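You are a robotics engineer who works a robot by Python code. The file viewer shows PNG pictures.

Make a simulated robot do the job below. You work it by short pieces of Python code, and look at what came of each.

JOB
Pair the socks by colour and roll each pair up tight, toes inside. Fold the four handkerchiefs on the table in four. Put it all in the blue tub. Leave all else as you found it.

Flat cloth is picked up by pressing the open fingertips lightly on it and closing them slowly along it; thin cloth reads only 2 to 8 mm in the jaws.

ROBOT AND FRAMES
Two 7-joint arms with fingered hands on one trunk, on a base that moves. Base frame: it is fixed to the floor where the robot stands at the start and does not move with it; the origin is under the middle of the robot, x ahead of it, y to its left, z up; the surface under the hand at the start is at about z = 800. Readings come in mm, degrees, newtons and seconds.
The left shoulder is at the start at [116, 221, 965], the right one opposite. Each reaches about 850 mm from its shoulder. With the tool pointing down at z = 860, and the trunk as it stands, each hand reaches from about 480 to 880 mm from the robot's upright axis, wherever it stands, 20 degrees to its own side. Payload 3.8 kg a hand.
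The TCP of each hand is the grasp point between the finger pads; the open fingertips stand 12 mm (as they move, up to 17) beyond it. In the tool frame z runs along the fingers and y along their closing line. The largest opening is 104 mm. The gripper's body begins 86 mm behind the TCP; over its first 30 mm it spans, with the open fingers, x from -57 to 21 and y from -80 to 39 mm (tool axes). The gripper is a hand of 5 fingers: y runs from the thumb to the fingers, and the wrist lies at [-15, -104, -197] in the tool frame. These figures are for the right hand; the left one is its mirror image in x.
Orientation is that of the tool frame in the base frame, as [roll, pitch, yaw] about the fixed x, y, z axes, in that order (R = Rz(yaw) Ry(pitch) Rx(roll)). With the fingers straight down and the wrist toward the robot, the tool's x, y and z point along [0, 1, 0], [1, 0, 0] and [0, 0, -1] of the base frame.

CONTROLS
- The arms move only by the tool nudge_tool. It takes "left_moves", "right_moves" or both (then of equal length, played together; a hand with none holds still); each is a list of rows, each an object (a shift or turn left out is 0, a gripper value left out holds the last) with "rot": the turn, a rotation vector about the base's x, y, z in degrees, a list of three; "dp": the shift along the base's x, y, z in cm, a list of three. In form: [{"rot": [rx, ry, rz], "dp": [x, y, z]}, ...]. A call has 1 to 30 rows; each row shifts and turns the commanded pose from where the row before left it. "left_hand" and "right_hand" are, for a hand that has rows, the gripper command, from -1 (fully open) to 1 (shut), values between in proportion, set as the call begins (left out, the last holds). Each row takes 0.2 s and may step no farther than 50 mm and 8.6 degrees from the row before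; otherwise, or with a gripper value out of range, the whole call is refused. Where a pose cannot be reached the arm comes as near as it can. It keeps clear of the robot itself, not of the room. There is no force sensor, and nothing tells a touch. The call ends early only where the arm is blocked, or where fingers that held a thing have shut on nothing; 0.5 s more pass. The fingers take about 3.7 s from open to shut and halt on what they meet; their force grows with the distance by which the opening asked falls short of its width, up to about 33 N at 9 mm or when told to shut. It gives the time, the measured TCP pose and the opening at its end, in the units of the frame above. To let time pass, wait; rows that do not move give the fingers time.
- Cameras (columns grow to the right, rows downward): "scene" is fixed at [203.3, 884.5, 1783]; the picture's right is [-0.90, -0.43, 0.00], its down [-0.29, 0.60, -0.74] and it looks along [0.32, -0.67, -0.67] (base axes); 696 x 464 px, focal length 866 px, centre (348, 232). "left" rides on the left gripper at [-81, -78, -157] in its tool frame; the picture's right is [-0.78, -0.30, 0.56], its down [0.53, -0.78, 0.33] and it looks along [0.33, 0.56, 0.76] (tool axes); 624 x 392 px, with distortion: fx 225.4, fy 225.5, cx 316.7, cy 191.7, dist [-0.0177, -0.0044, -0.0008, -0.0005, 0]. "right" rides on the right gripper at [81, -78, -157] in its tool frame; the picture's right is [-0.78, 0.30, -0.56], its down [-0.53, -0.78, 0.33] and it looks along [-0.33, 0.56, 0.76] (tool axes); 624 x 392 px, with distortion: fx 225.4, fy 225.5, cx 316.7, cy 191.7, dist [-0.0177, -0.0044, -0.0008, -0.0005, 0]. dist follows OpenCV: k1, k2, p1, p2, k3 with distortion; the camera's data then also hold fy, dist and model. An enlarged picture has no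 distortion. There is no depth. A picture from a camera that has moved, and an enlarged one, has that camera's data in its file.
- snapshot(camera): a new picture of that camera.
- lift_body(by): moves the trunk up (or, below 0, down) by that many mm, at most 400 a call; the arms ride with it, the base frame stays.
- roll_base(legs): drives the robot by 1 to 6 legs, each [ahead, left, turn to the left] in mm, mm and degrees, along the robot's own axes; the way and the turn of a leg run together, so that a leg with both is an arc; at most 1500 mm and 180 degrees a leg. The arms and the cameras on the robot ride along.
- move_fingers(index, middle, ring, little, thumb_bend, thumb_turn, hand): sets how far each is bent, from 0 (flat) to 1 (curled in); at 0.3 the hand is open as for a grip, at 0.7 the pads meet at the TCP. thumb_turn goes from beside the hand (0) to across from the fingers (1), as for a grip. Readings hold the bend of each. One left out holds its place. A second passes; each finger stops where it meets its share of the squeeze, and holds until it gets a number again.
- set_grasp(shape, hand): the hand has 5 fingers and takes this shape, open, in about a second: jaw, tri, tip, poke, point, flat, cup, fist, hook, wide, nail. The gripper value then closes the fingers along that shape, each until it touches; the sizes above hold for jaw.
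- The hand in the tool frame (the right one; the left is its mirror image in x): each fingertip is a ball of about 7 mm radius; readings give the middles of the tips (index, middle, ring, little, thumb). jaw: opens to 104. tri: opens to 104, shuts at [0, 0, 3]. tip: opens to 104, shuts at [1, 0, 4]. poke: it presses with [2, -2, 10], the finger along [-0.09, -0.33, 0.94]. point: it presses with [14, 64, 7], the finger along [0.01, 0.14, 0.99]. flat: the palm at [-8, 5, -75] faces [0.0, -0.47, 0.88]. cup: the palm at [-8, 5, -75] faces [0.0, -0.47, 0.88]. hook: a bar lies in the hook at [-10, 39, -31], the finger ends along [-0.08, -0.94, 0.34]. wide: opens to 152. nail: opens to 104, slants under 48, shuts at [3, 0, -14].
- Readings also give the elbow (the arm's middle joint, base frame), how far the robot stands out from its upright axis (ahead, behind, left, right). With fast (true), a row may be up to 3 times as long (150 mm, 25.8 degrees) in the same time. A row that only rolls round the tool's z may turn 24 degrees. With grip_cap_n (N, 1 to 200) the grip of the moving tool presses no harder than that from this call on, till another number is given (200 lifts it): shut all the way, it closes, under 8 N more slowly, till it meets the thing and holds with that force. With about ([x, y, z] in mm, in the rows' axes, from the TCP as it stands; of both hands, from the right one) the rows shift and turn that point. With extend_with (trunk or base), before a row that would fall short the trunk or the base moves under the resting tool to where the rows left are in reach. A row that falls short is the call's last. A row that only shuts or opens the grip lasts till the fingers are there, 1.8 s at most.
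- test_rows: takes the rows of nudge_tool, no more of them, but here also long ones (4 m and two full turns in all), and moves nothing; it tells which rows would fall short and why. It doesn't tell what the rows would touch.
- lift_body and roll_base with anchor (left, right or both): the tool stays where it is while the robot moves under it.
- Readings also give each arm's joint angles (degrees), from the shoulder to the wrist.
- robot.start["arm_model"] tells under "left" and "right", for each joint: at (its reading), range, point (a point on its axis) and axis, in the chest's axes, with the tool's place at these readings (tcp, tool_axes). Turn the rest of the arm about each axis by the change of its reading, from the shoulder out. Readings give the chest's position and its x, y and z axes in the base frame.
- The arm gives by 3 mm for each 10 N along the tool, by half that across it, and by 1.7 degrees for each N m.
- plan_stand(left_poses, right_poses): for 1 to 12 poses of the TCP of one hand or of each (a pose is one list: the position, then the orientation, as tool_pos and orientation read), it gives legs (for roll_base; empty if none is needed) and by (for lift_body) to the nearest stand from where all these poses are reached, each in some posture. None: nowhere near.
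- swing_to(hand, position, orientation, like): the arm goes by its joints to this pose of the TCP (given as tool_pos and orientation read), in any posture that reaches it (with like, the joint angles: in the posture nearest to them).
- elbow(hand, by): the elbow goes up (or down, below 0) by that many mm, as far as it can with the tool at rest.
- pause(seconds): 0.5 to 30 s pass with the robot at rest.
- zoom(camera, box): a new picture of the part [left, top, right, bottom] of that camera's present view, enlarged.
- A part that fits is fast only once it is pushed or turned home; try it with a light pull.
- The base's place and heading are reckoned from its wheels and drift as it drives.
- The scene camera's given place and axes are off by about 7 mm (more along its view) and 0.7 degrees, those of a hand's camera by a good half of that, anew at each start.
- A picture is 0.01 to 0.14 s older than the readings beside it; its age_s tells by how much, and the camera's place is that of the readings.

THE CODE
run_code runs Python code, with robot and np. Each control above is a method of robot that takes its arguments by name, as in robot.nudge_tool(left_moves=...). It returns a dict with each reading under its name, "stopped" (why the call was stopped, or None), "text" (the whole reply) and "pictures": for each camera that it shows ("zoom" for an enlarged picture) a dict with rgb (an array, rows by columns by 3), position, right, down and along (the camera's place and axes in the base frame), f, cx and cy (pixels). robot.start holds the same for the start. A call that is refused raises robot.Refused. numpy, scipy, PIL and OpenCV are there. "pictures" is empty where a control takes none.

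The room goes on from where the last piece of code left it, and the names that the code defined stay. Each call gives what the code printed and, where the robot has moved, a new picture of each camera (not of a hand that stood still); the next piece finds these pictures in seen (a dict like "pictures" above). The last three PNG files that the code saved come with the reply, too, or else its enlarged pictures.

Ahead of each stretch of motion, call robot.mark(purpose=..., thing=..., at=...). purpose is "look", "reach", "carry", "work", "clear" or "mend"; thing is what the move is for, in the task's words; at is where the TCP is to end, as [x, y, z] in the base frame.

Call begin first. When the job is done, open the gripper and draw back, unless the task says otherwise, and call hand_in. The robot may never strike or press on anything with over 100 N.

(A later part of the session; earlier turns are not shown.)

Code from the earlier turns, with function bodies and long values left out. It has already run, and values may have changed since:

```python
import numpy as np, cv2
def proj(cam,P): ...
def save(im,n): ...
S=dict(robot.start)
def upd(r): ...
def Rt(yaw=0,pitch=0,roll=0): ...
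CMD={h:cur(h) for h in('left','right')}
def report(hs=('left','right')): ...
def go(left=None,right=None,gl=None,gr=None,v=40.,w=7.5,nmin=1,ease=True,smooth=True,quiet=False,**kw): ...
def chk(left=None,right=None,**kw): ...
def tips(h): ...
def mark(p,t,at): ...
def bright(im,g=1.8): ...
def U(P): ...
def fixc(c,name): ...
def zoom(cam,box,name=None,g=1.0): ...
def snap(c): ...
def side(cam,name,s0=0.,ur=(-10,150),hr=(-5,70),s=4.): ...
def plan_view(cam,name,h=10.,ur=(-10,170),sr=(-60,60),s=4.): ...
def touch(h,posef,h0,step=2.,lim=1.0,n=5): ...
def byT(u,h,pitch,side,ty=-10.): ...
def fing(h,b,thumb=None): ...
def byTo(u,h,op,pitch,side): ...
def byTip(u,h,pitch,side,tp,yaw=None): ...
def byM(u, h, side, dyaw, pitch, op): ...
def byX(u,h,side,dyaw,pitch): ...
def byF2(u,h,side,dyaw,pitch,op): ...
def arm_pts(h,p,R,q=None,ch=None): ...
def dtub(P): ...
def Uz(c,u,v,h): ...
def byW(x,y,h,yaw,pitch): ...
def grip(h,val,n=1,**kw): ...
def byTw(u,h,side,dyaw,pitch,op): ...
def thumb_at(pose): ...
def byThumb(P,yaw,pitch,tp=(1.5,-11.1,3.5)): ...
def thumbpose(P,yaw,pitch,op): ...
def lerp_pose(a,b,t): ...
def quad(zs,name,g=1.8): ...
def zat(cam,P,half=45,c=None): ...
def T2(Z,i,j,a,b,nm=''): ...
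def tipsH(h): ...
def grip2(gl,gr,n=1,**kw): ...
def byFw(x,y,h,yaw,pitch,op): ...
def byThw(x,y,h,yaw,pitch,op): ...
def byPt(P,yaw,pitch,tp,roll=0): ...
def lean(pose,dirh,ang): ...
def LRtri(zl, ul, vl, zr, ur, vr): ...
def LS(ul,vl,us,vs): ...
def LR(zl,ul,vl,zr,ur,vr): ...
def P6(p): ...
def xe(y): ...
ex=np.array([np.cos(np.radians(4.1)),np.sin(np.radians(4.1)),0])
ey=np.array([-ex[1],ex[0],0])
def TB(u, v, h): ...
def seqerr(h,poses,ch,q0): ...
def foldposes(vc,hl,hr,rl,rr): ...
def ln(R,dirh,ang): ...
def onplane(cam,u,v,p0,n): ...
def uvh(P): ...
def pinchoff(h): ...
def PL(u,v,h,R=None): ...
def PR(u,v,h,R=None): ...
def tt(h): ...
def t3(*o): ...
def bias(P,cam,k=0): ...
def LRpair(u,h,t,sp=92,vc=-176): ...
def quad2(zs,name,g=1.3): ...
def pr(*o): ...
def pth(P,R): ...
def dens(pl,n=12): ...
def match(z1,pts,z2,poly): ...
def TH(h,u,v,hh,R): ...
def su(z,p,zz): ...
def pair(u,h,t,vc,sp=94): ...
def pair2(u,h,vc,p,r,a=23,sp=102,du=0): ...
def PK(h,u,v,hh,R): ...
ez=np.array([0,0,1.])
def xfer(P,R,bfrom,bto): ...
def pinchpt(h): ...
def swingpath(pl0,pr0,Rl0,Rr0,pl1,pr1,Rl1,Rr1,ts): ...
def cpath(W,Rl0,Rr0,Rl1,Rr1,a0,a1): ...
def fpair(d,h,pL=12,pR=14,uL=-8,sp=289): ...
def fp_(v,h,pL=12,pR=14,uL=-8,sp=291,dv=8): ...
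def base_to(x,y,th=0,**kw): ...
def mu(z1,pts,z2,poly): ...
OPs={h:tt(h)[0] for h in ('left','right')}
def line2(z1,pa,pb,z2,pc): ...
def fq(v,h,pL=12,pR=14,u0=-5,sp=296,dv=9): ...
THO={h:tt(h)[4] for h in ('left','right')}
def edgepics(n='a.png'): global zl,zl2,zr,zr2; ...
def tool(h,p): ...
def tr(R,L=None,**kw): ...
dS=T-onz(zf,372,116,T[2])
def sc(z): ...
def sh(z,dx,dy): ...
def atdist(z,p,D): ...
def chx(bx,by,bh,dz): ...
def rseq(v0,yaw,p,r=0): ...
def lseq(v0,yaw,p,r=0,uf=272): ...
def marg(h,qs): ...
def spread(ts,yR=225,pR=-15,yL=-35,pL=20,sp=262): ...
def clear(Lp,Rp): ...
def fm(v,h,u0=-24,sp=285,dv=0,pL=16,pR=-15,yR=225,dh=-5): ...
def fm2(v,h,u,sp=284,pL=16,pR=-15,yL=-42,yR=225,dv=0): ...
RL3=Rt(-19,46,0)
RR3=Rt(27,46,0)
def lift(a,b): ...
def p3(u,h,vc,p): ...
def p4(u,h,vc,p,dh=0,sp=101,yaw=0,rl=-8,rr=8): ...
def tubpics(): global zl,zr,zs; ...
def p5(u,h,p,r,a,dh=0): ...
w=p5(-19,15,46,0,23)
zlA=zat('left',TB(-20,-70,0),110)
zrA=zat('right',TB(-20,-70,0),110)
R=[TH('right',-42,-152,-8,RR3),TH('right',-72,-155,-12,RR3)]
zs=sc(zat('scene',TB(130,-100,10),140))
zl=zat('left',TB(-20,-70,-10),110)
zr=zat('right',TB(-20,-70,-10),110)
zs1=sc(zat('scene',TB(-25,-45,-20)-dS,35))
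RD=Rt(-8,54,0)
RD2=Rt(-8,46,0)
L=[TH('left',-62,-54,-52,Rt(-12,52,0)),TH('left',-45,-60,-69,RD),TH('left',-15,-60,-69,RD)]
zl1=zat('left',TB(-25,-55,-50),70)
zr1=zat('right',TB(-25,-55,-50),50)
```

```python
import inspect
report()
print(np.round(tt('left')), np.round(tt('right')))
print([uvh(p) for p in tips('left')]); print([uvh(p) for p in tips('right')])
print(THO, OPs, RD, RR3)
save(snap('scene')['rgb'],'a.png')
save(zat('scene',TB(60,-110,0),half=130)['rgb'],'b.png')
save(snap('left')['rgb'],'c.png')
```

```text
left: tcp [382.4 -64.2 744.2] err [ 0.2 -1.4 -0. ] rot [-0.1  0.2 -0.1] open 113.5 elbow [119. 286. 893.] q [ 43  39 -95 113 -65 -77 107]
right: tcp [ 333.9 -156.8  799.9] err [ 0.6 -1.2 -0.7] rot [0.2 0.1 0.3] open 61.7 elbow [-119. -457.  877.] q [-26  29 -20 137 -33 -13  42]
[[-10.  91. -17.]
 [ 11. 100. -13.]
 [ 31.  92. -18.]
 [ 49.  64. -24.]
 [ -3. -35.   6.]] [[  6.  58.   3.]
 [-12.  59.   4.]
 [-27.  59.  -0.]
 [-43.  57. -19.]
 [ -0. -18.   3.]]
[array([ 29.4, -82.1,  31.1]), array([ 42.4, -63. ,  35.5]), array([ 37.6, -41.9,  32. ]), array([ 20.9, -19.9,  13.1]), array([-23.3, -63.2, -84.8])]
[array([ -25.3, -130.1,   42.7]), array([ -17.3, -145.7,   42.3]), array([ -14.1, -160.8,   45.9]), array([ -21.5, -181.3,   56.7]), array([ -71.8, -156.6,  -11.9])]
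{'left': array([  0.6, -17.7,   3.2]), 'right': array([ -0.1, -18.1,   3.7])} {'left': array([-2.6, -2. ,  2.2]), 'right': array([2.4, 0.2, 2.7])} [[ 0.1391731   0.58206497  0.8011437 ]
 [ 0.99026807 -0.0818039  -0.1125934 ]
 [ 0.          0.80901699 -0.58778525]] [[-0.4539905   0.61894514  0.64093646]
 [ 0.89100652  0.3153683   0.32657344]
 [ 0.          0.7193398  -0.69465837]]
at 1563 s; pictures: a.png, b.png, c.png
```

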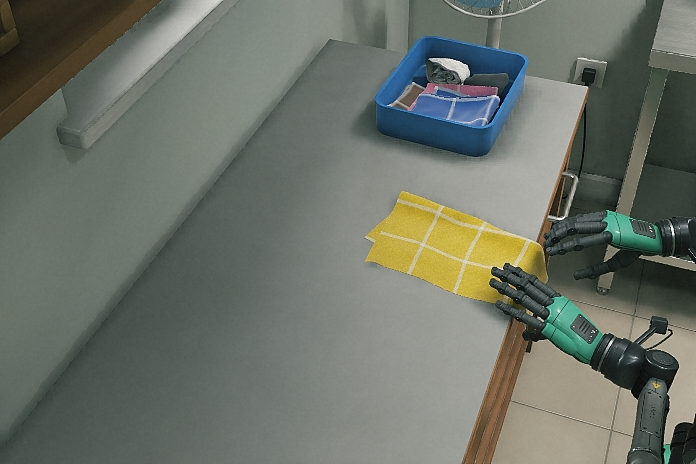

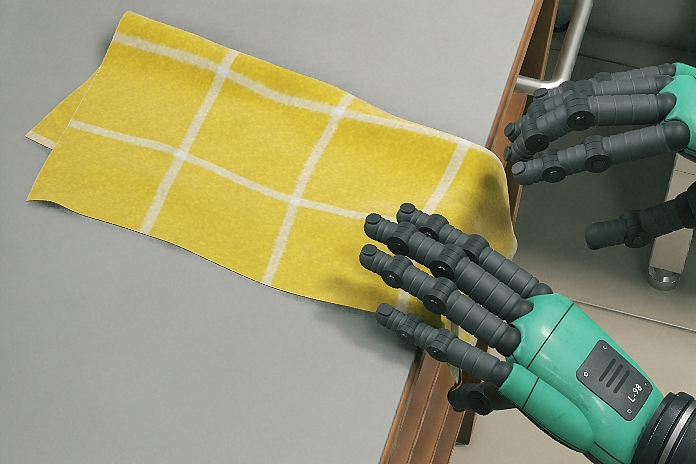

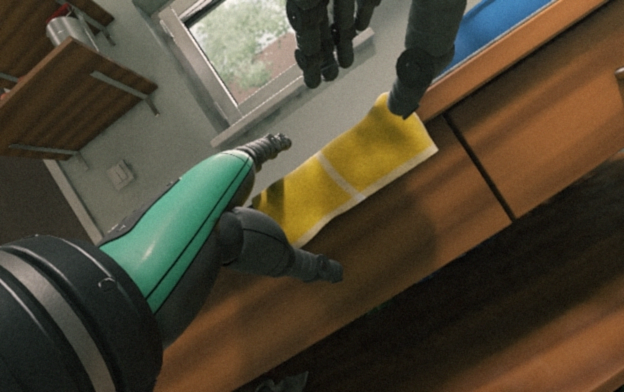

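```python
mark('reach','yellow handkerchief',TH('left',-46,-60,0,Rt(-8,46,0))[0])
upd(robot.move_fingers(hand='left',thumb_bend=.62,thumb_turn=1.0))
print(np.round(tt('left'))); print([uvh(p) for p in tips('left')])
cl=snap('left'); cr=snap('right')
zl=zat('left',TB(-20,-60,-50),half=70,c=cl); zr=zat('right',TB(-20,-60,-50),half=70,c=cr)
save(bright(zl['rgb'],1.5),'a.png'); save(bright(zr['rgb'],1.5),'b.png')
```

```text
[[-10.  91. -17.]
 [ 11. 100. -13.]
 [ 32.  93. -19.]
 [ 50.  68. -27.]
 [  3. -41.   6.]]
[array([ 29.3, -81.9,  31.2]), array([ 42.3, -62.9,  35.6]), array([ 37.6, -40.9,  33.3]), array([ 21.2, -19. ,  18.2]), array([-25.5, -56.5, -89. ])]
at 1564 s; pictures: scene, left, a.png, b.png
```

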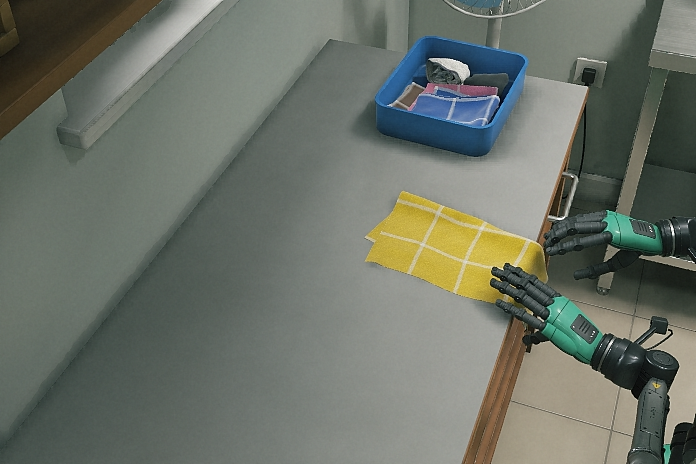

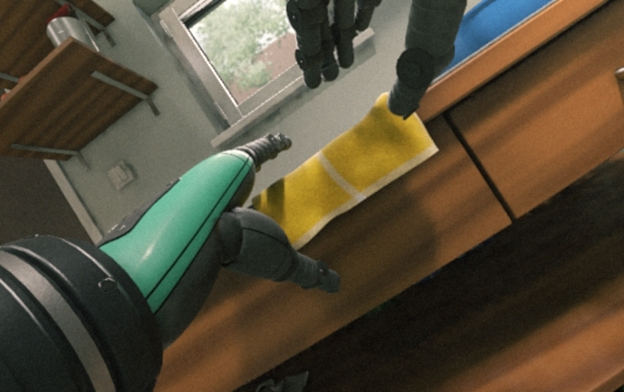

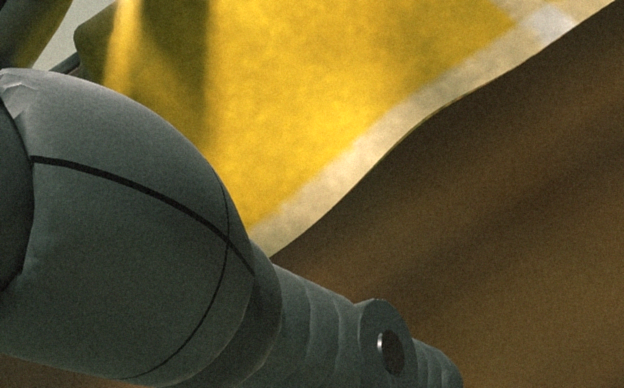

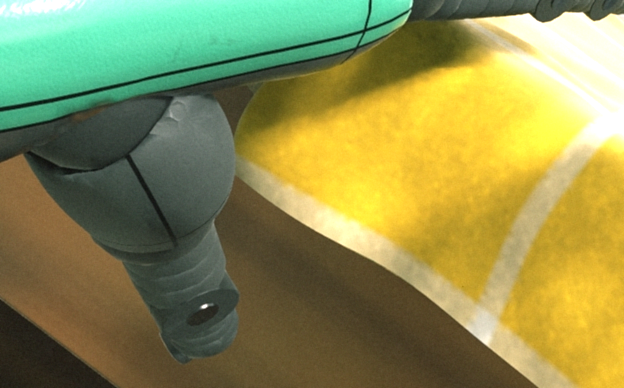

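```python
upd(robot.move_fingers(hand='left',little=.14,thumb_bend=.62))
print(S['left_bend'],np.round(tt('left'))); print([uvh(p) for p in tips('left')])
```

```text
[0.05, 0.05, 0.05, 0.14, 0.32, 1.0] [[-10.  91. -17.]
 [ 11. 100. -13.]
 [ 32.  93. -19.]
 [ 50.  70. -28.]
 [  3. -40.   6.]]
[array([ 29.3, -82. ,  31.3]), array([ 42.3, -63. ,  35.7]), array([ 38.1, -40.4,  33.9]), array([ 21. , -19.2,  20.1]), array([-25.3, -56.8, -88.1])]
at 1566 s; pictures: scene
```

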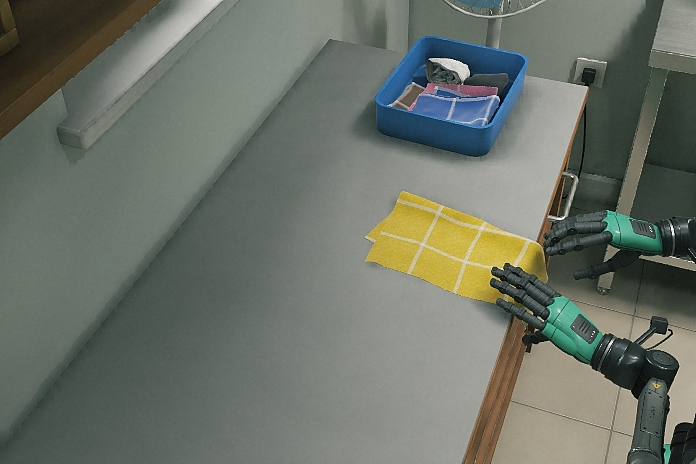

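```python
Pth=tips('left')[4]
zl=zat('left',Pth,half=110); zr=zat('right',Pth,half=110); zs=zat('scene',Pth,half=60)
save(bright(zl['rgb'],1.8),'a.png'); save(bright(zr['rgb'],1.8),'b.png'); save(bright(zs['rgb'],1.8),'c.png')
print(S['right_bend'],S['right_shape'],S['right_fingertips'])
```

```text
[0.31, 0.3, 0.3, 0.3, 0.62, 1.0] fingers [[6.0, 58.4, 3.2], [-11.5, 59.0, 4.3], [-26.7, 59.5, -0.4], [-42.6, 57.0, -18.7], [-0.3, -17.8, 2.8]]
at 1566 s; pictures: a.png, b.png, c.png
```

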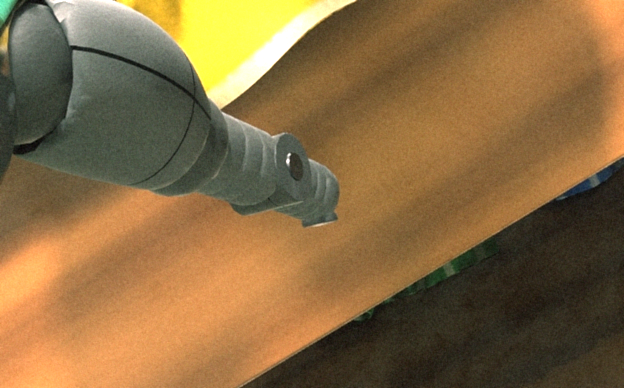

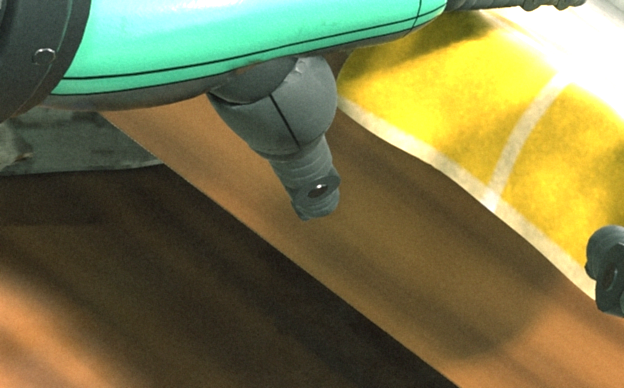

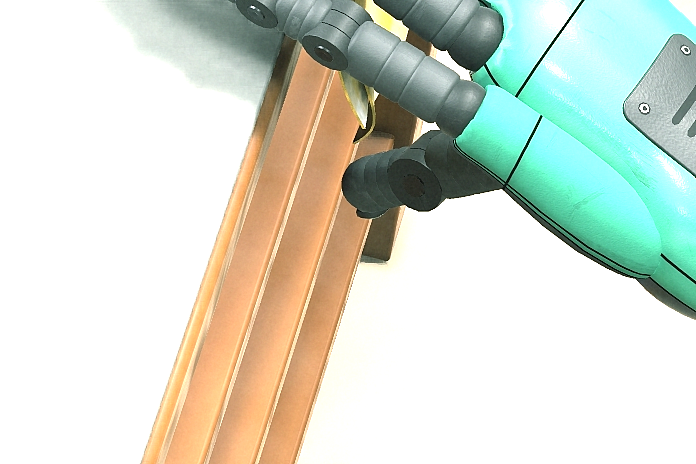

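```python
r=robot.move_fingers(hand='left',index=.08,middle=.08,ring=.08,little=.16,thumb_bend=.62,thumb_turn=1.0); upd(r)
print(r['text'][:600])
print(S['left_bend'],np.round(tt('left'))); print([uvh(p) for p in tips('left')])
```

```text
time_s: 1566.7
left_tool_pos: [382.3, -64.1, 744.4]
left_orientation: [126.2, 0.0, 82.0]
left_opening: 113.5
left_shape: fingers
left_bend: [0.08, 0.08, 0.09, 0.15, 0.33, 1.0]
left_fingertips: [[-10.4, 88.1, -15.4], [10.9, 96.3, -10.0], [31.1, 88.3, -15.0], [48.3, 67.4, -25.9], [3.6, -37.7, 5.8]]
left_joint angles: [42.6, 39.4, -95.1, 113.2, -65.4, -76.7, 106.8]
left_elbow: [119.1, 286.0, 893.0]
right_tool_pos: [334.0, -156.8, 800.0]
right_orientation: [134.0, -0.2, 117.3]
right_opening: 61.7
right_shape: fingers
right_bend: [0.31, 0.3, 0.3, 0.3, 0.62, 1.0]
right_fingertips: [[6.0, 58.4, 3.2],
[0.08, 0.08, 0.09, 0.15, 0.33, 1.0] [[-10.  88. -15.]
 [ 11.  96. -10.]
 [ 31.  88. -15.]
 [ 48.  67. -26.]
 [  4. -38.   6.]]
[array([ 29.1, -82. ,  27.6]), array([ 42.5, -63.1,  31. ]), array([ 38.2, -41.6,  27.5]), array([ 21.2, -20.4,  17.1]), array([-23.9, -56.4, -86.4])]
at 1567 s; pictures: scene, left
```

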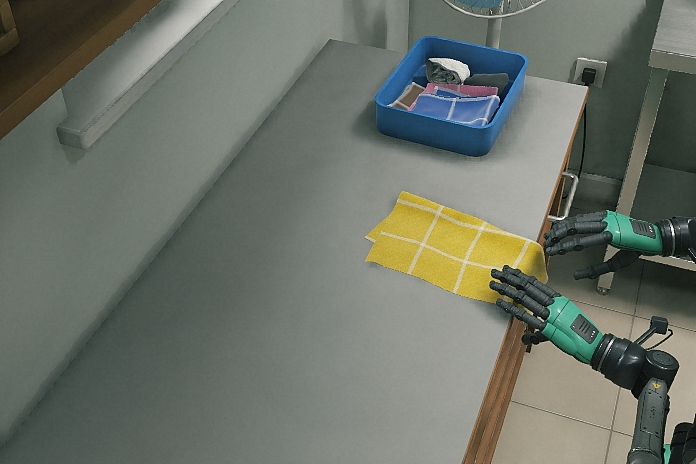

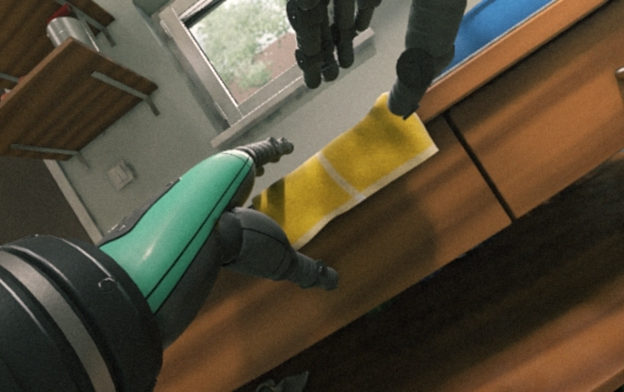

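```python
P,R=CMD['left']
go(left=[(P+14*ez+3*ex,R)],v=10)
upd(robot.move_fingers(hand='left',index=.21,middle=.21,ring=.21,little=.2,thumb_bend=.62,thumb_turn=1.0))
print(S['left_bend'],np.round(tt('left'))); print([uvh(p) for p in tips('left')])
zl=zat('left',TB(-20,-60,-50),half=90); zr=zat('right',TB(-20,-60,-50),half=90); zs=zat('scene',TB(-20,-50,-40),half=45)
save(bright(zl['rgb'],1.5),'a.png'); save(bright(zr['rgb'],1.5),'b.png'); save(bright(zs['rgb'],1.3),'c.png')
```

```text
left: tcp [386.  -63.9 758.1] err [ 0.8 -1.4 -0.1] rot [ 0.   0.2 -0. ] open 113.5 elbow [120. 290. 896.] q [ 43  40 -94 116 -64 -76 105]
[0.22, 0.19, 0.21, 0.21, 0.32, 1.0] [[ -9.  72.  -4.]
 [ 11.  77.   1.]
 [ 29.  72.  -4.]
 [ 46.  62. -23.]
 [  3. -39.   6.]]
[array([ 32.9, -80.3,  21. ]), array([ 43.4, -62.9,  22.3]), array([ 41. , -43.9,  21.6]), array([ 23.7, -23.2,  24.7]), array([-21.4, -57. , -73.8])]
at 1569 s; pictures: scene, left, a.png, b.png, c.png
```

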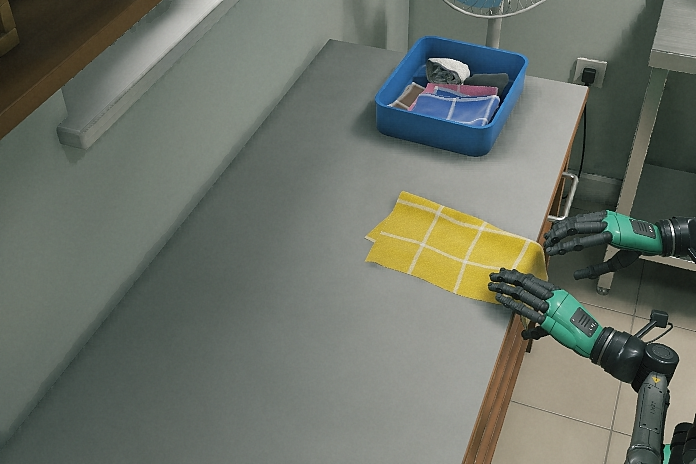

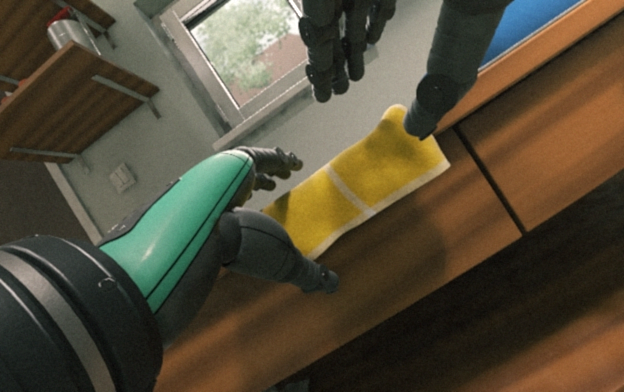

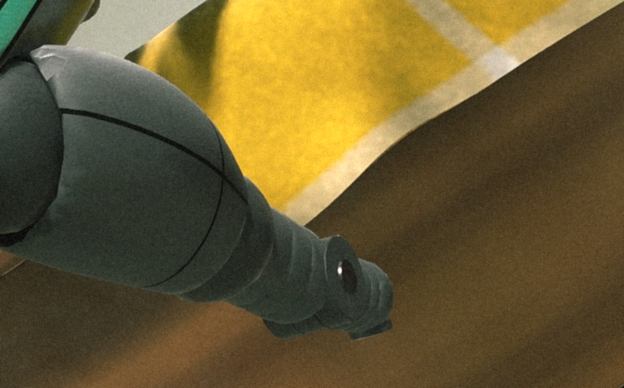

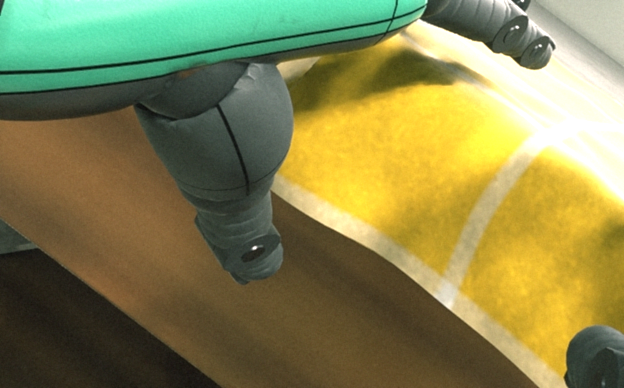

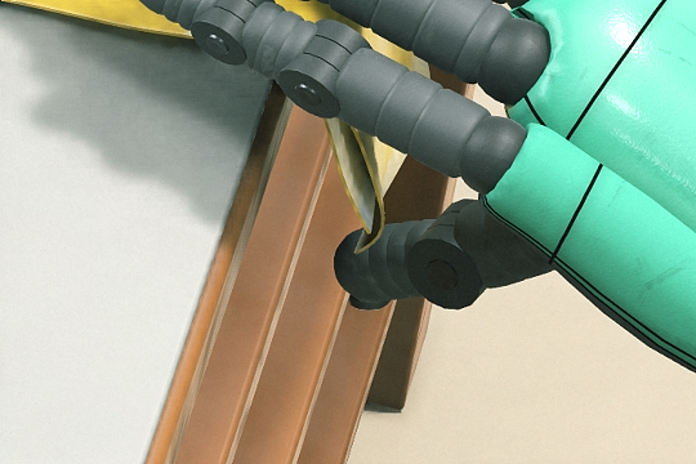

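```python
upd(robot.move_fingers(hand='left',thumb_bend=.6))
print(S['left_bend'],np.round(tt('left'))); print([uvh(p) for p in tips('left')])
```

```text
[0.21, 0.21, 0.21, 0.21, 0.32, 1.0] [[ -7.  71.  -3.]
 [ 11.  74.   1.]
 [ 29.  72.  -4.]
 [ 46.  62. -23.]
 [  3. -38.   5.]]
[array([ 33.3, -78.8,  19.8]), array([ 41.9, -62. ,  20.5]), array([ 41. , -43.9,  21.6]), array([ 23.7, -23.2,  24.7]), array([-21.9, -57.1, -72.9])]
at 1570 s; pictures: scene
```

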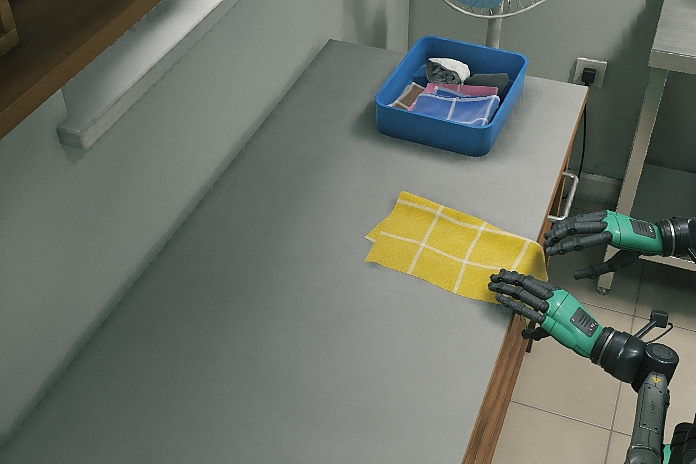

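```python
upd(robot.move_fingers(hand='left',thumb_bend=.25))
print(S['left_bend'],np.round(tt('left')[4]),uvh(tips('left')[4]))
upd(robot.move_fingers(hand='left',thumb_bend=.6))
print(S['left_bend'],np.round(tt('left')[4]),uvh(tips('left')[4]))
zl=zat('left',TB(-20,-60,-50),half=90); zr=zat('right',TB(-20,-60,-50),half=90); zs=zat('scene',TB(-20,-50,-40),half=45)
save(bright(zl['rgb'],1.5),'a.png'); save(bright(zr['rgb'],1.5),'b.png'); save(bright(zs['rgb'],1.3),'c.png')
```

```text
[0.21, 0.21, 0.21, 0.21, 0.25, 0.97] [ -0. -63.   1.] [-39.2 -56.2 -90.5]
[0.21, 0.21, 0.21, 0.21, 0.32, 1.0] [  3. -41.   5.] [-23.4 -56.3 -75.1]
at 1572 s; pictures: scene, a.png, b.png, c.png
```

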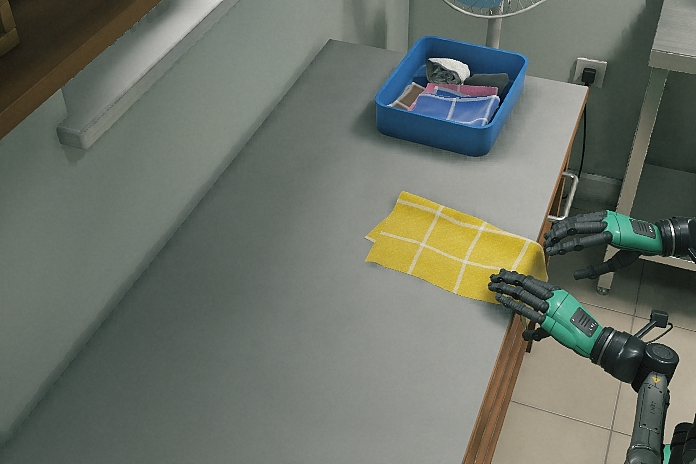

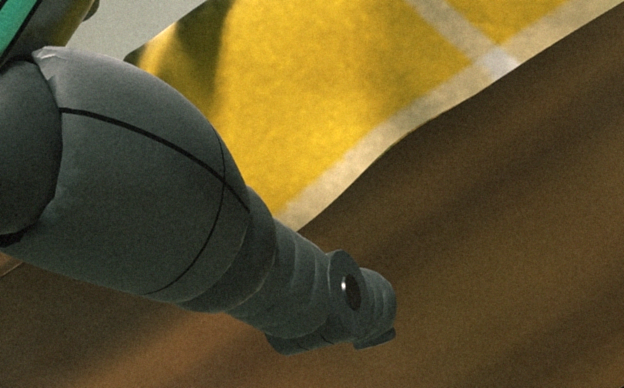

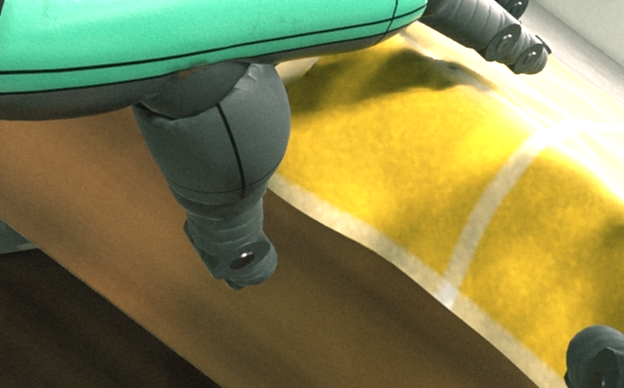

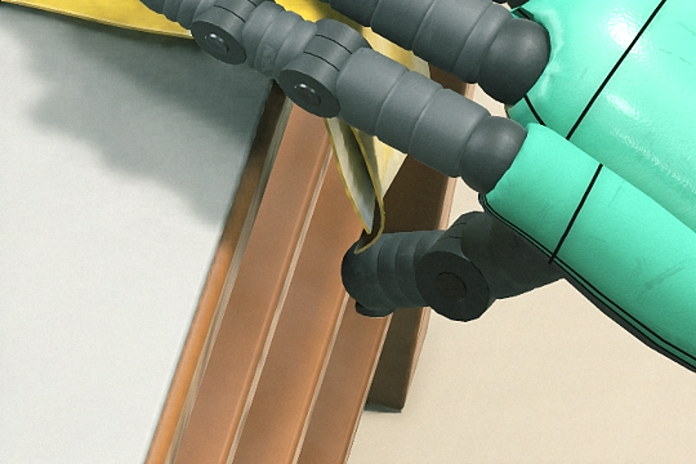

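```python
import cv2
def ov(z,pts,name,g=1.5):
    im=bright(z['rgb'],g).copy()
    for p in pts:
        u,v=proj(z,np.array(p)); cv2.circle(im,(int(u),int(v)),4,(255,0,0),1)
    save(im,name)
pts=[tips('left')[4]]+[TB(-28,v,-54) for v in(-40,-60,-80,-100)]
ov(zl,pts,'a.png'); ov(zr,pts,'b.png'); ov(sc(zs),pts+[TB(-22,-27,-33)],'c.png',1.3)
```

```text
at 1572 s; pictures: a.png, b.png, c.png
```

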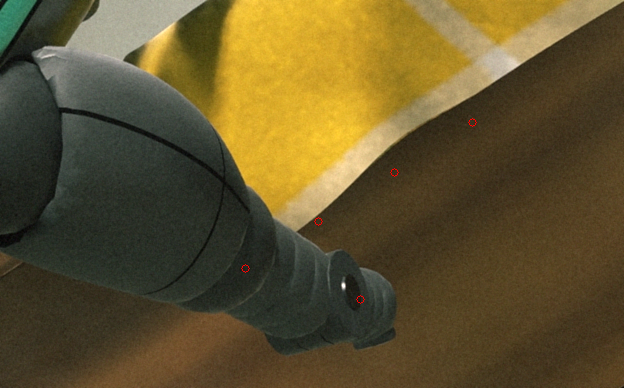

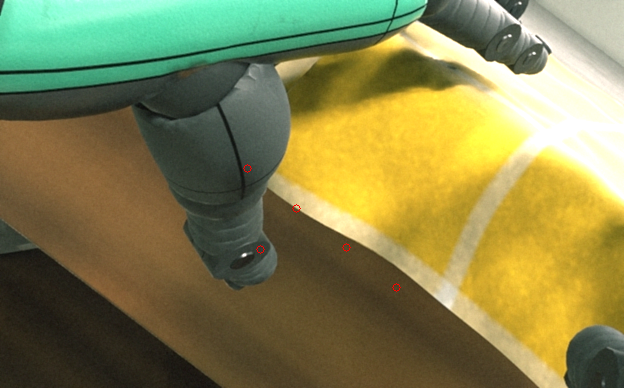

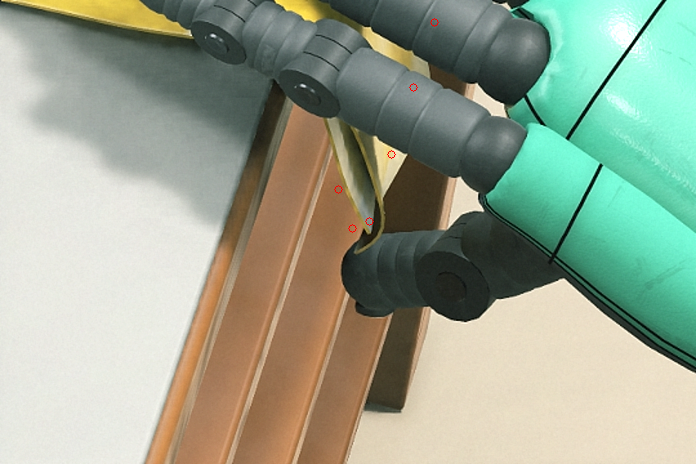

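```python
RDb=Rt(-8,63,0)
off=tt('left')[4]
tgt=(TB(-26,-59,-72)-RDb@off,RDb)
if chk([tgt],None,v=10,w=3):
    go(left=[tgt],v=10,w=3)
    print([uvh(p) for p in tips('left')])
    upd(robot.move_fingers(hand='left',index=.3,middle=.3,ring=.3,little=.3,thumb_bend=.58,thumb_turn=1.0))
    print(S['left_bend'],np.round(tt('left'))); print([uvh(p) for p in tips('left')])
    zl=zat('left',TB(-20,-60,-50),half=90); zr=zat('right',TB(-20,-60,-50),half=90); zs=zat('scene',TB(-20,-50,-40),half=45)
    save(bright(zl['rgb'],1.5),'a.png'); save(bright(zr['rgb'],1.5),'b.png'); save(bright(zs['rgb'],1.3),'c.png')
```

```text
4 rows: every row is in reach
left fingertips at the last pose, as now bent (base frame): [[406.0, -79.0, 828.0], [414.0, -61.0, 830.0], [411.0, -42.0, 830.0], [392.0, -22.0, 830.0], [364.0, -62.0, 724.0]]
left: tcp [377.9 -67.7 763.1] err [ 0.5 -1.7 -0.7] rot [ 0.1 -0.   0. ] open 96.2 elbow [116. 279. 886.] q [ 41  38 -96 110 -76 -80 110]
[array([ 15.5, -80. ,  30.6]), array([ 23.9, -63.1,  32.1]), array([ 22.9, -45. ,  32.4]), array([  5.3, -24.3,  32.1]), array([-24.7, -60.8, -71.1])]
[0.32, 0.3, 0.3, 0.34, 0.58, 1.0] [[ -5.  56.   4.]
 [ 11.  60.   4.]
 [ 29.  60.  -0.]
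 [ 43.  54. -17.]
 [ -0. -26.   3.]]
[array([ 15.1, -77.7,  15.3]), array([ 20.6, -62.5,  18.5]), array([ 20.2, -44.6,  20.7]), array([  5.9, -27.3,  23.1]), array([-21.1, -65. , -57.9])]
at 1575 s; pictures: scene, left, a.png, b.png, c.png
```

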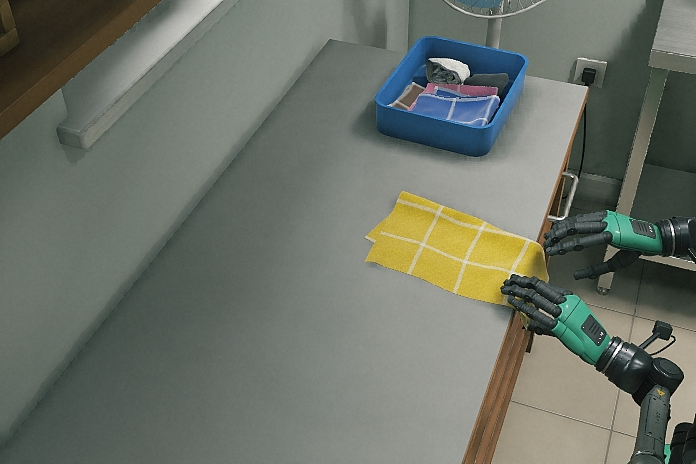

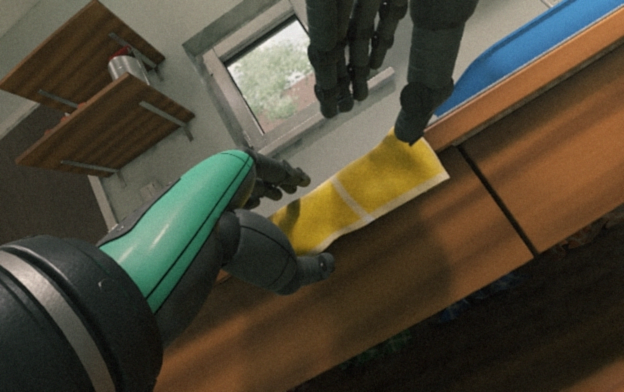

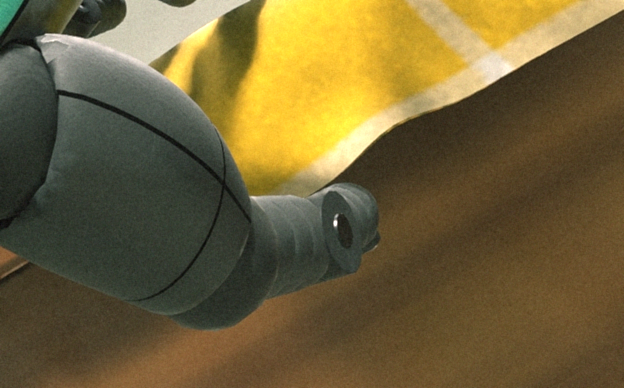

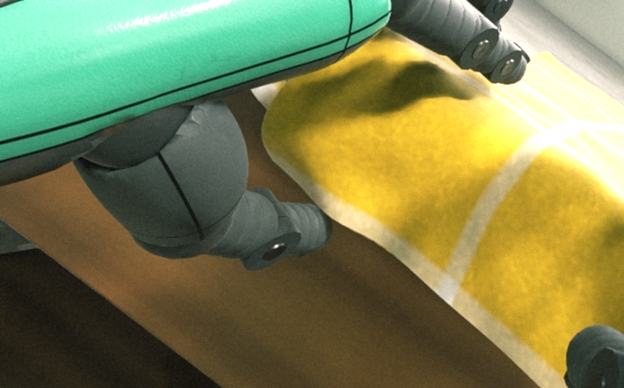

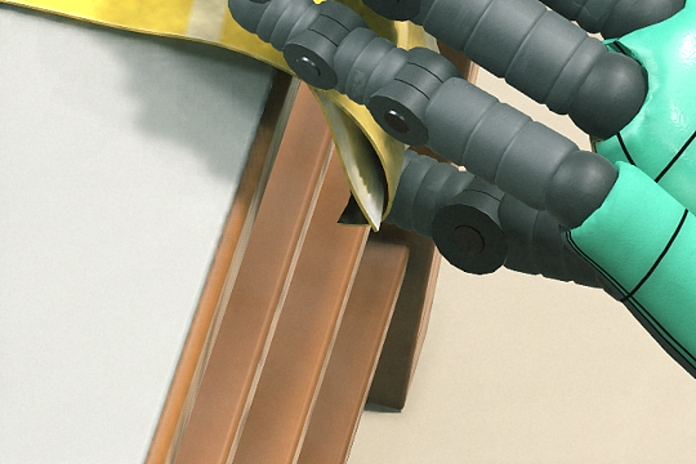

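```python
zr=zat('right',TB(-20,-55,-48),half=50); zl=zat('left',TB(-20,-65,-50),half=50); zs=zat('scene',TB(-20,-45,-45),half=28)
save(bright(zl['rgb'],1.5),'a.png'); save(bright(zr['rgb'],1.2),'b.png'); save(bright(zs['rgb'],1.3),'c.png')
```

```text
at 1575 s; pictures: a.png, b.png, c.png
```

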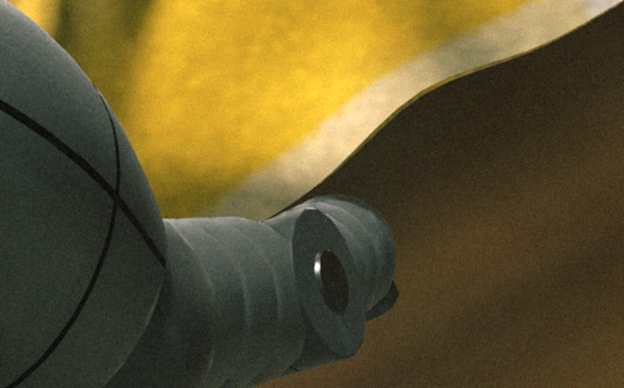

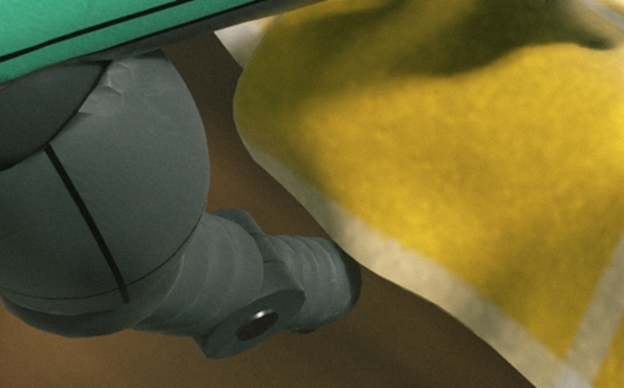

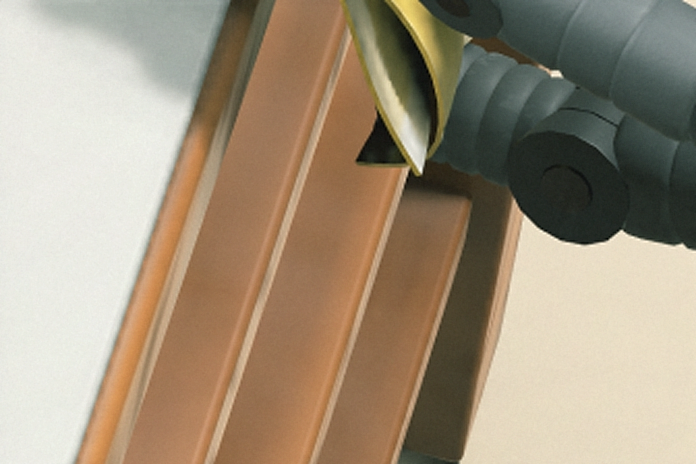

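```python
upd(robot.move_fingers(hand='left',thumb_bend=.44))
print(S['left_bend'],np.round(tt('left')[4]),uvh(tips('left')[4]))
P,R=CMD['left']
go(left=[(P+15*ex+2*ey+1*ez,R)],v=10)
print([uvh(p) for p in tips('left')])
zr=zat('right',TB(-20,-55,-52),half=50); zl=zat('left',TB(-20,-65,-50),half=50); zs=zat('scene',TB(-20,-45,-45),half=28)
save(bright(zl['rgb'],1.5),'a.png'); save(bright(zr['rgb'],1.2),'b.png'); save(bright(zs['rgb'],1.3),'c.png')
```

```text
[0.32, 0.3, 0.3, 0.34, 0.47, 0.99] [  1. -42.   3.] [-28.2 -62.6 -71.9]
left: tcp [392.3 -64.3 764.8] err [ 0.1 -1.3 -0. ] rot [ 0.1 -0.  -0.1] open 85.3 elbow [120. 281. 889.] q [ 42  38 -95 110 -75 -79 111]
[array([ 29.2, -76.9,  18.6]), array([ 35.3, -60.3,  19.3]), array([ 34.9, -42.4,  21.4]), array([ 19.4, -26.1,  24.7]), array([-13.6, -60.3, -71.1])]
at 1576 s; pictures: scene, left, a.png, b.png, c.png
```

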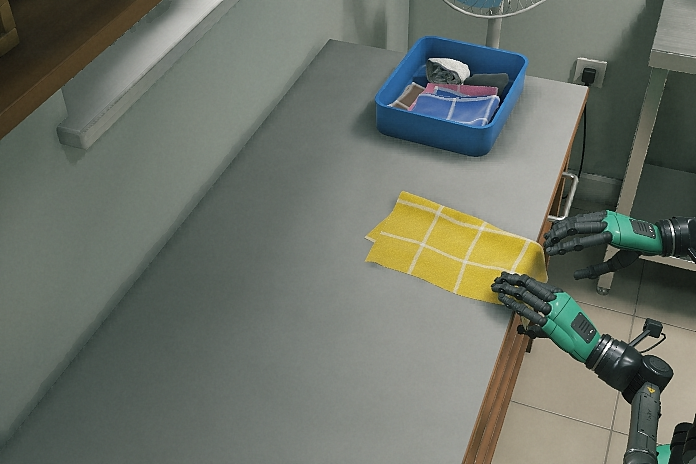

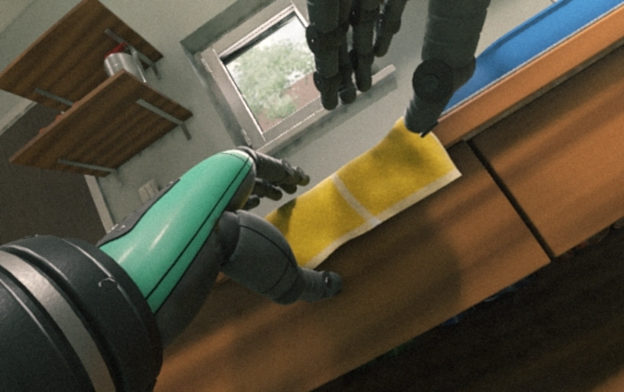

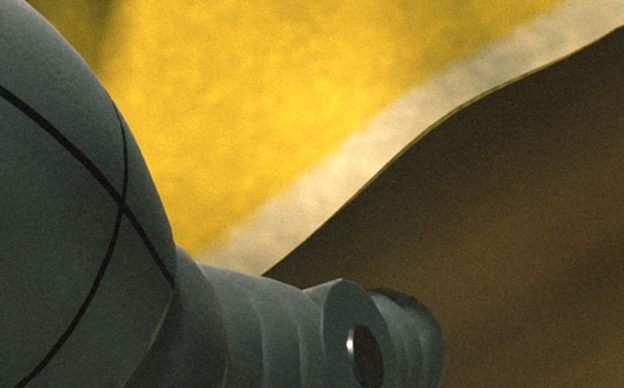

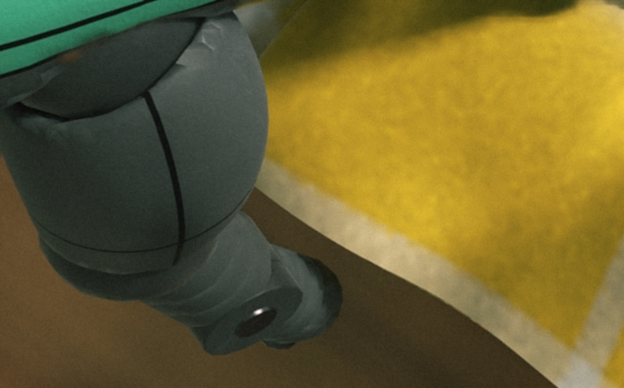

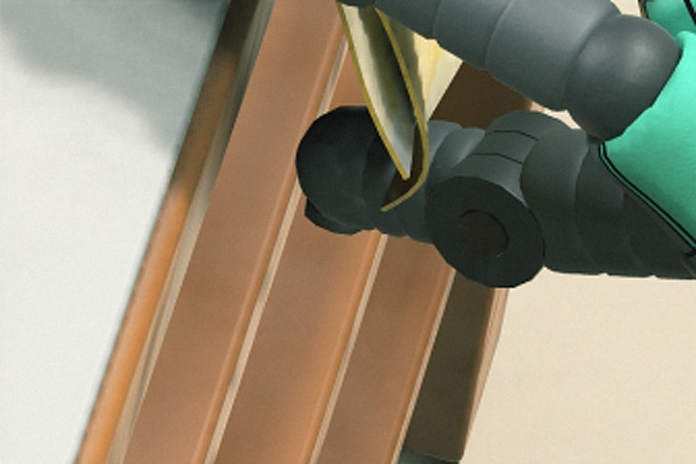

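```python
off=tt('left')[4].copy()
def THo(u,v,h,R): return (TB(u,v,h)-R@off,R)
W=[THo(-13,-59,-66,RDb),THo(-19,-59,-55,RDb),THo(-29,-59,-42,RDb),THo(-38,-59,-27,Rt(-8,62,0))]
go(left=W,v=7,w=3)
print([uvh(p) for p in tips('left')])
zr=zat('right',TB(-35,-55,-25),half=60); zl=zat('left',TB(-35,-65,-25),half=70); zs=zat('scene',TB(-30,-45,-25),half=35)
save(bright(zl['rgb'],1.5),'a.png'); save(bright(zr['rgb'],1.2),'b.png'); save(bright(zs['rgb'],1.3),'c.png')
```

```text
left: tcp [369.1 -66.3 808.3] err [ 0.6 -1.6 -0.3] rot [-0.  0.  0.] open 85.7 elbow [116. 295. 898.] q [ 43  42 -95 121 -72 -80 103]
[array([  8.2, -76.7,  61.3]), array([ 12.9, -60.7,  62.2]), array([ 12.5, -42.8,  64.4]), array([ -2.5, -25.9,  68.2]), array([-37.5, -60.6, -27.3])]
at 1579 s; pictures: scene, left, a.png, b.png, c.png
```

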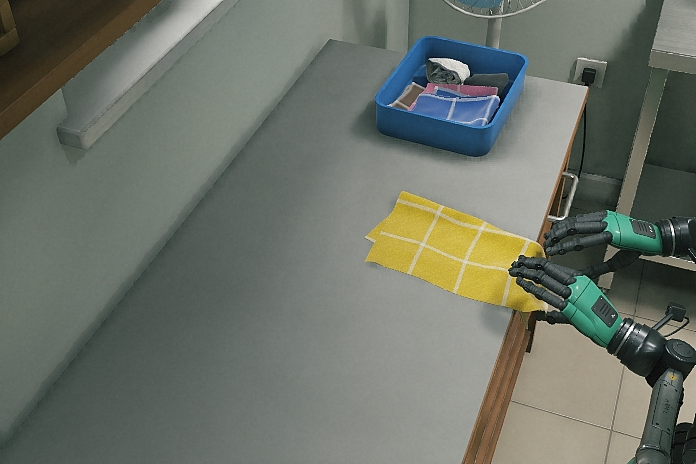

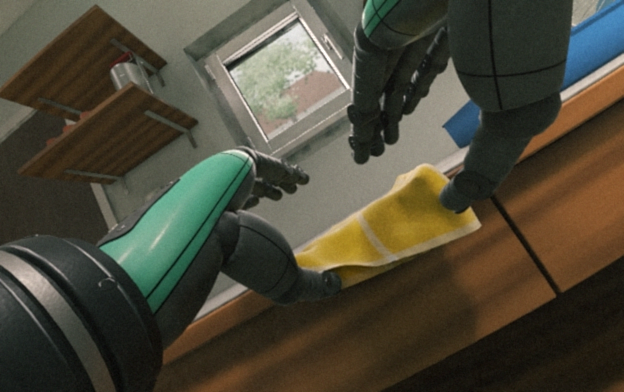

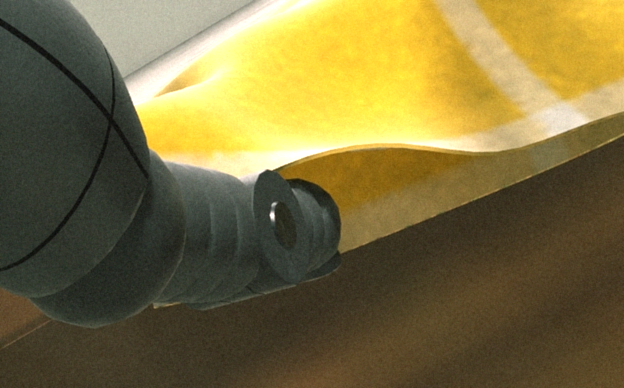

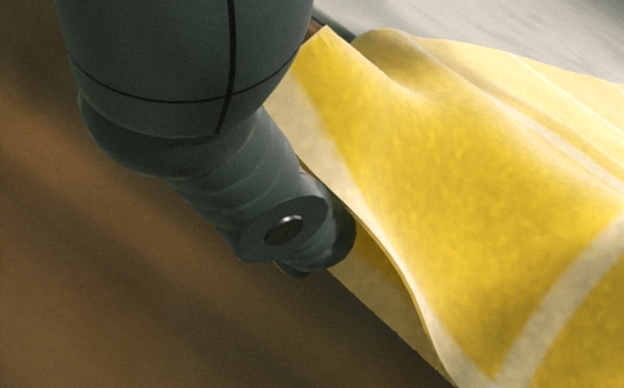

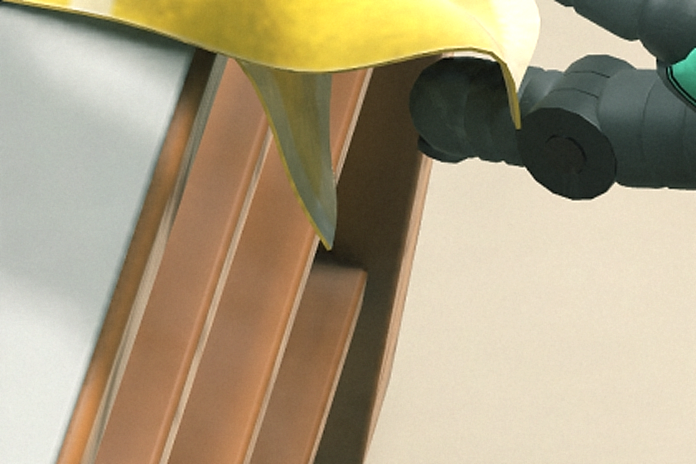

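```python
RD3=Rt(-8,60,0)
go(left=[THo(-44,-59,-12,RD3)],v=7,w=3)
upd(robot.move_fingers(hand='left',thumb_bend=.62))
print(S['left_bend'],np.round(tt('left')[4]),uvh(tips('left')[4]))
zr=zat('right',TB(-35,-55,5),half=60); zl=zat('left',TB(-35,-65,5),half=70); zs=zat('scene',TB(-30,-45,5),half=35)
save(bright(zl['rgb'],1.2),'a.png'); save(bright(zr['rgb'],1.0),'b.png'); save(bright(zs['rgb'],1.1),'c.png')
```

```text
left: tcp [363.9 -66.8 823.1] err [ 0.  -1.5  0.1] rot [ 0.1 -0.2 -0.1] open 85.7 elbow [115. 300. 902.] q [ 43  43 -94 125 -69 -80  99]
[0.3, 0.3, 0.3, 0.32, 0.63, 1.0] [  0. -19.   3.] [-32.6 -63.3   8.2]
at 1581 s; pictures: scene, left, a.png, b.png, c.png
```

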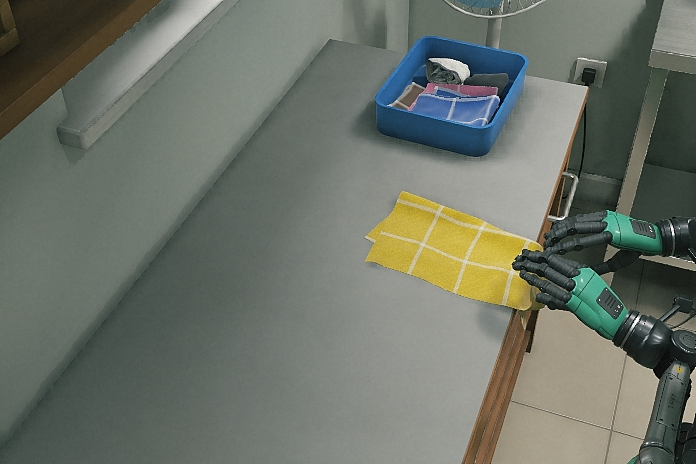

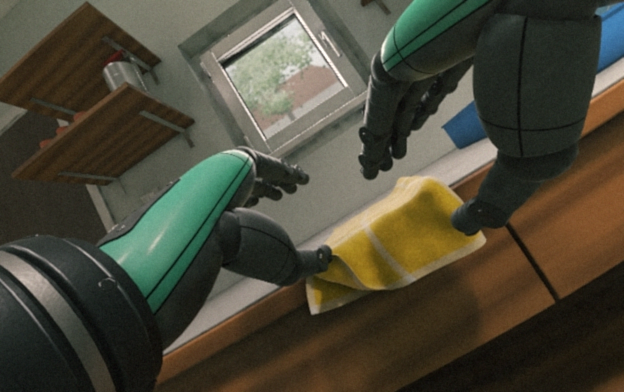

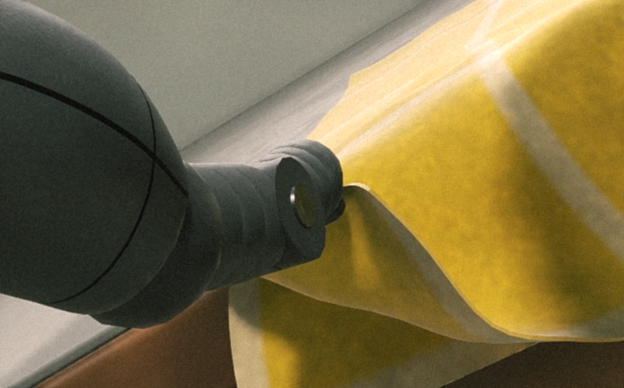

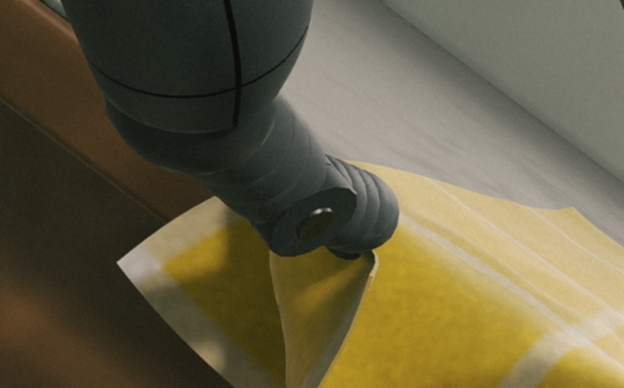

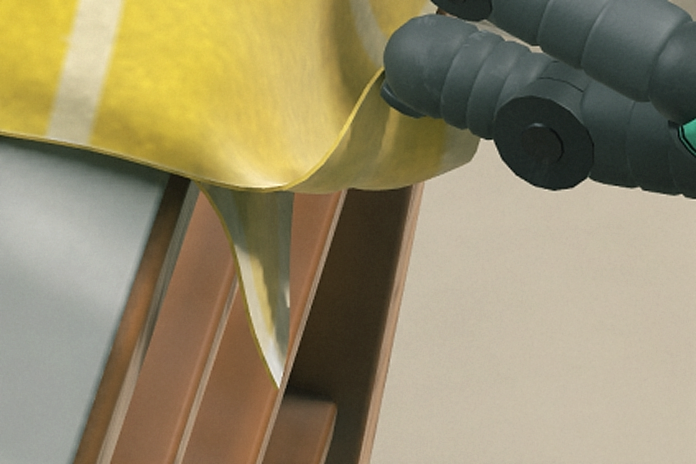

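```python
mark('mend','yellow handkerchief',TH('left',-38,-70,-26,RDb)[0])
go(left=[TH('left',-48,-58,14,RD3),TH('left',-68,-58,4,RDb),TH('left',-66,-62,-30,RDb)],v=14,w=3)
upd(robot.move_fingers(hand='left',thumb_bend=.44))
print(S['left_bend'],np.round(tt('left')[4]),uvh(tips('left')[4]))
zr=zat('right',TB(-25,-60,-40),half=70); zl=zat('left',TB(-25,-65,-40),half=80); zs=zat('scene',TB(-20,-45,-35),half=35)
save(bright(zl['rgb'],1.4),'a.png'); save(bright(zr['rgb'],1.1),'b.png'); save(bright(zs['rgb'],1.2),'c.png')
```

```text
left: tcp [328.9 -70.1 783.8] err [ 0.  -2.1 -0.4] rot [-0.  -0.1 -0.2] open 62.3 elbow [100. 289. 885.] q [ 38  40 -99 118 -80 -85 105]
[0.3, 0.3, 0.3, 0.32, 0.53, 0.99] [  0. -42.   2.] [-77.5 -61.7 -51.8]
at 1584 s; pictures: scene, left, a.png, b.png, c.png
```

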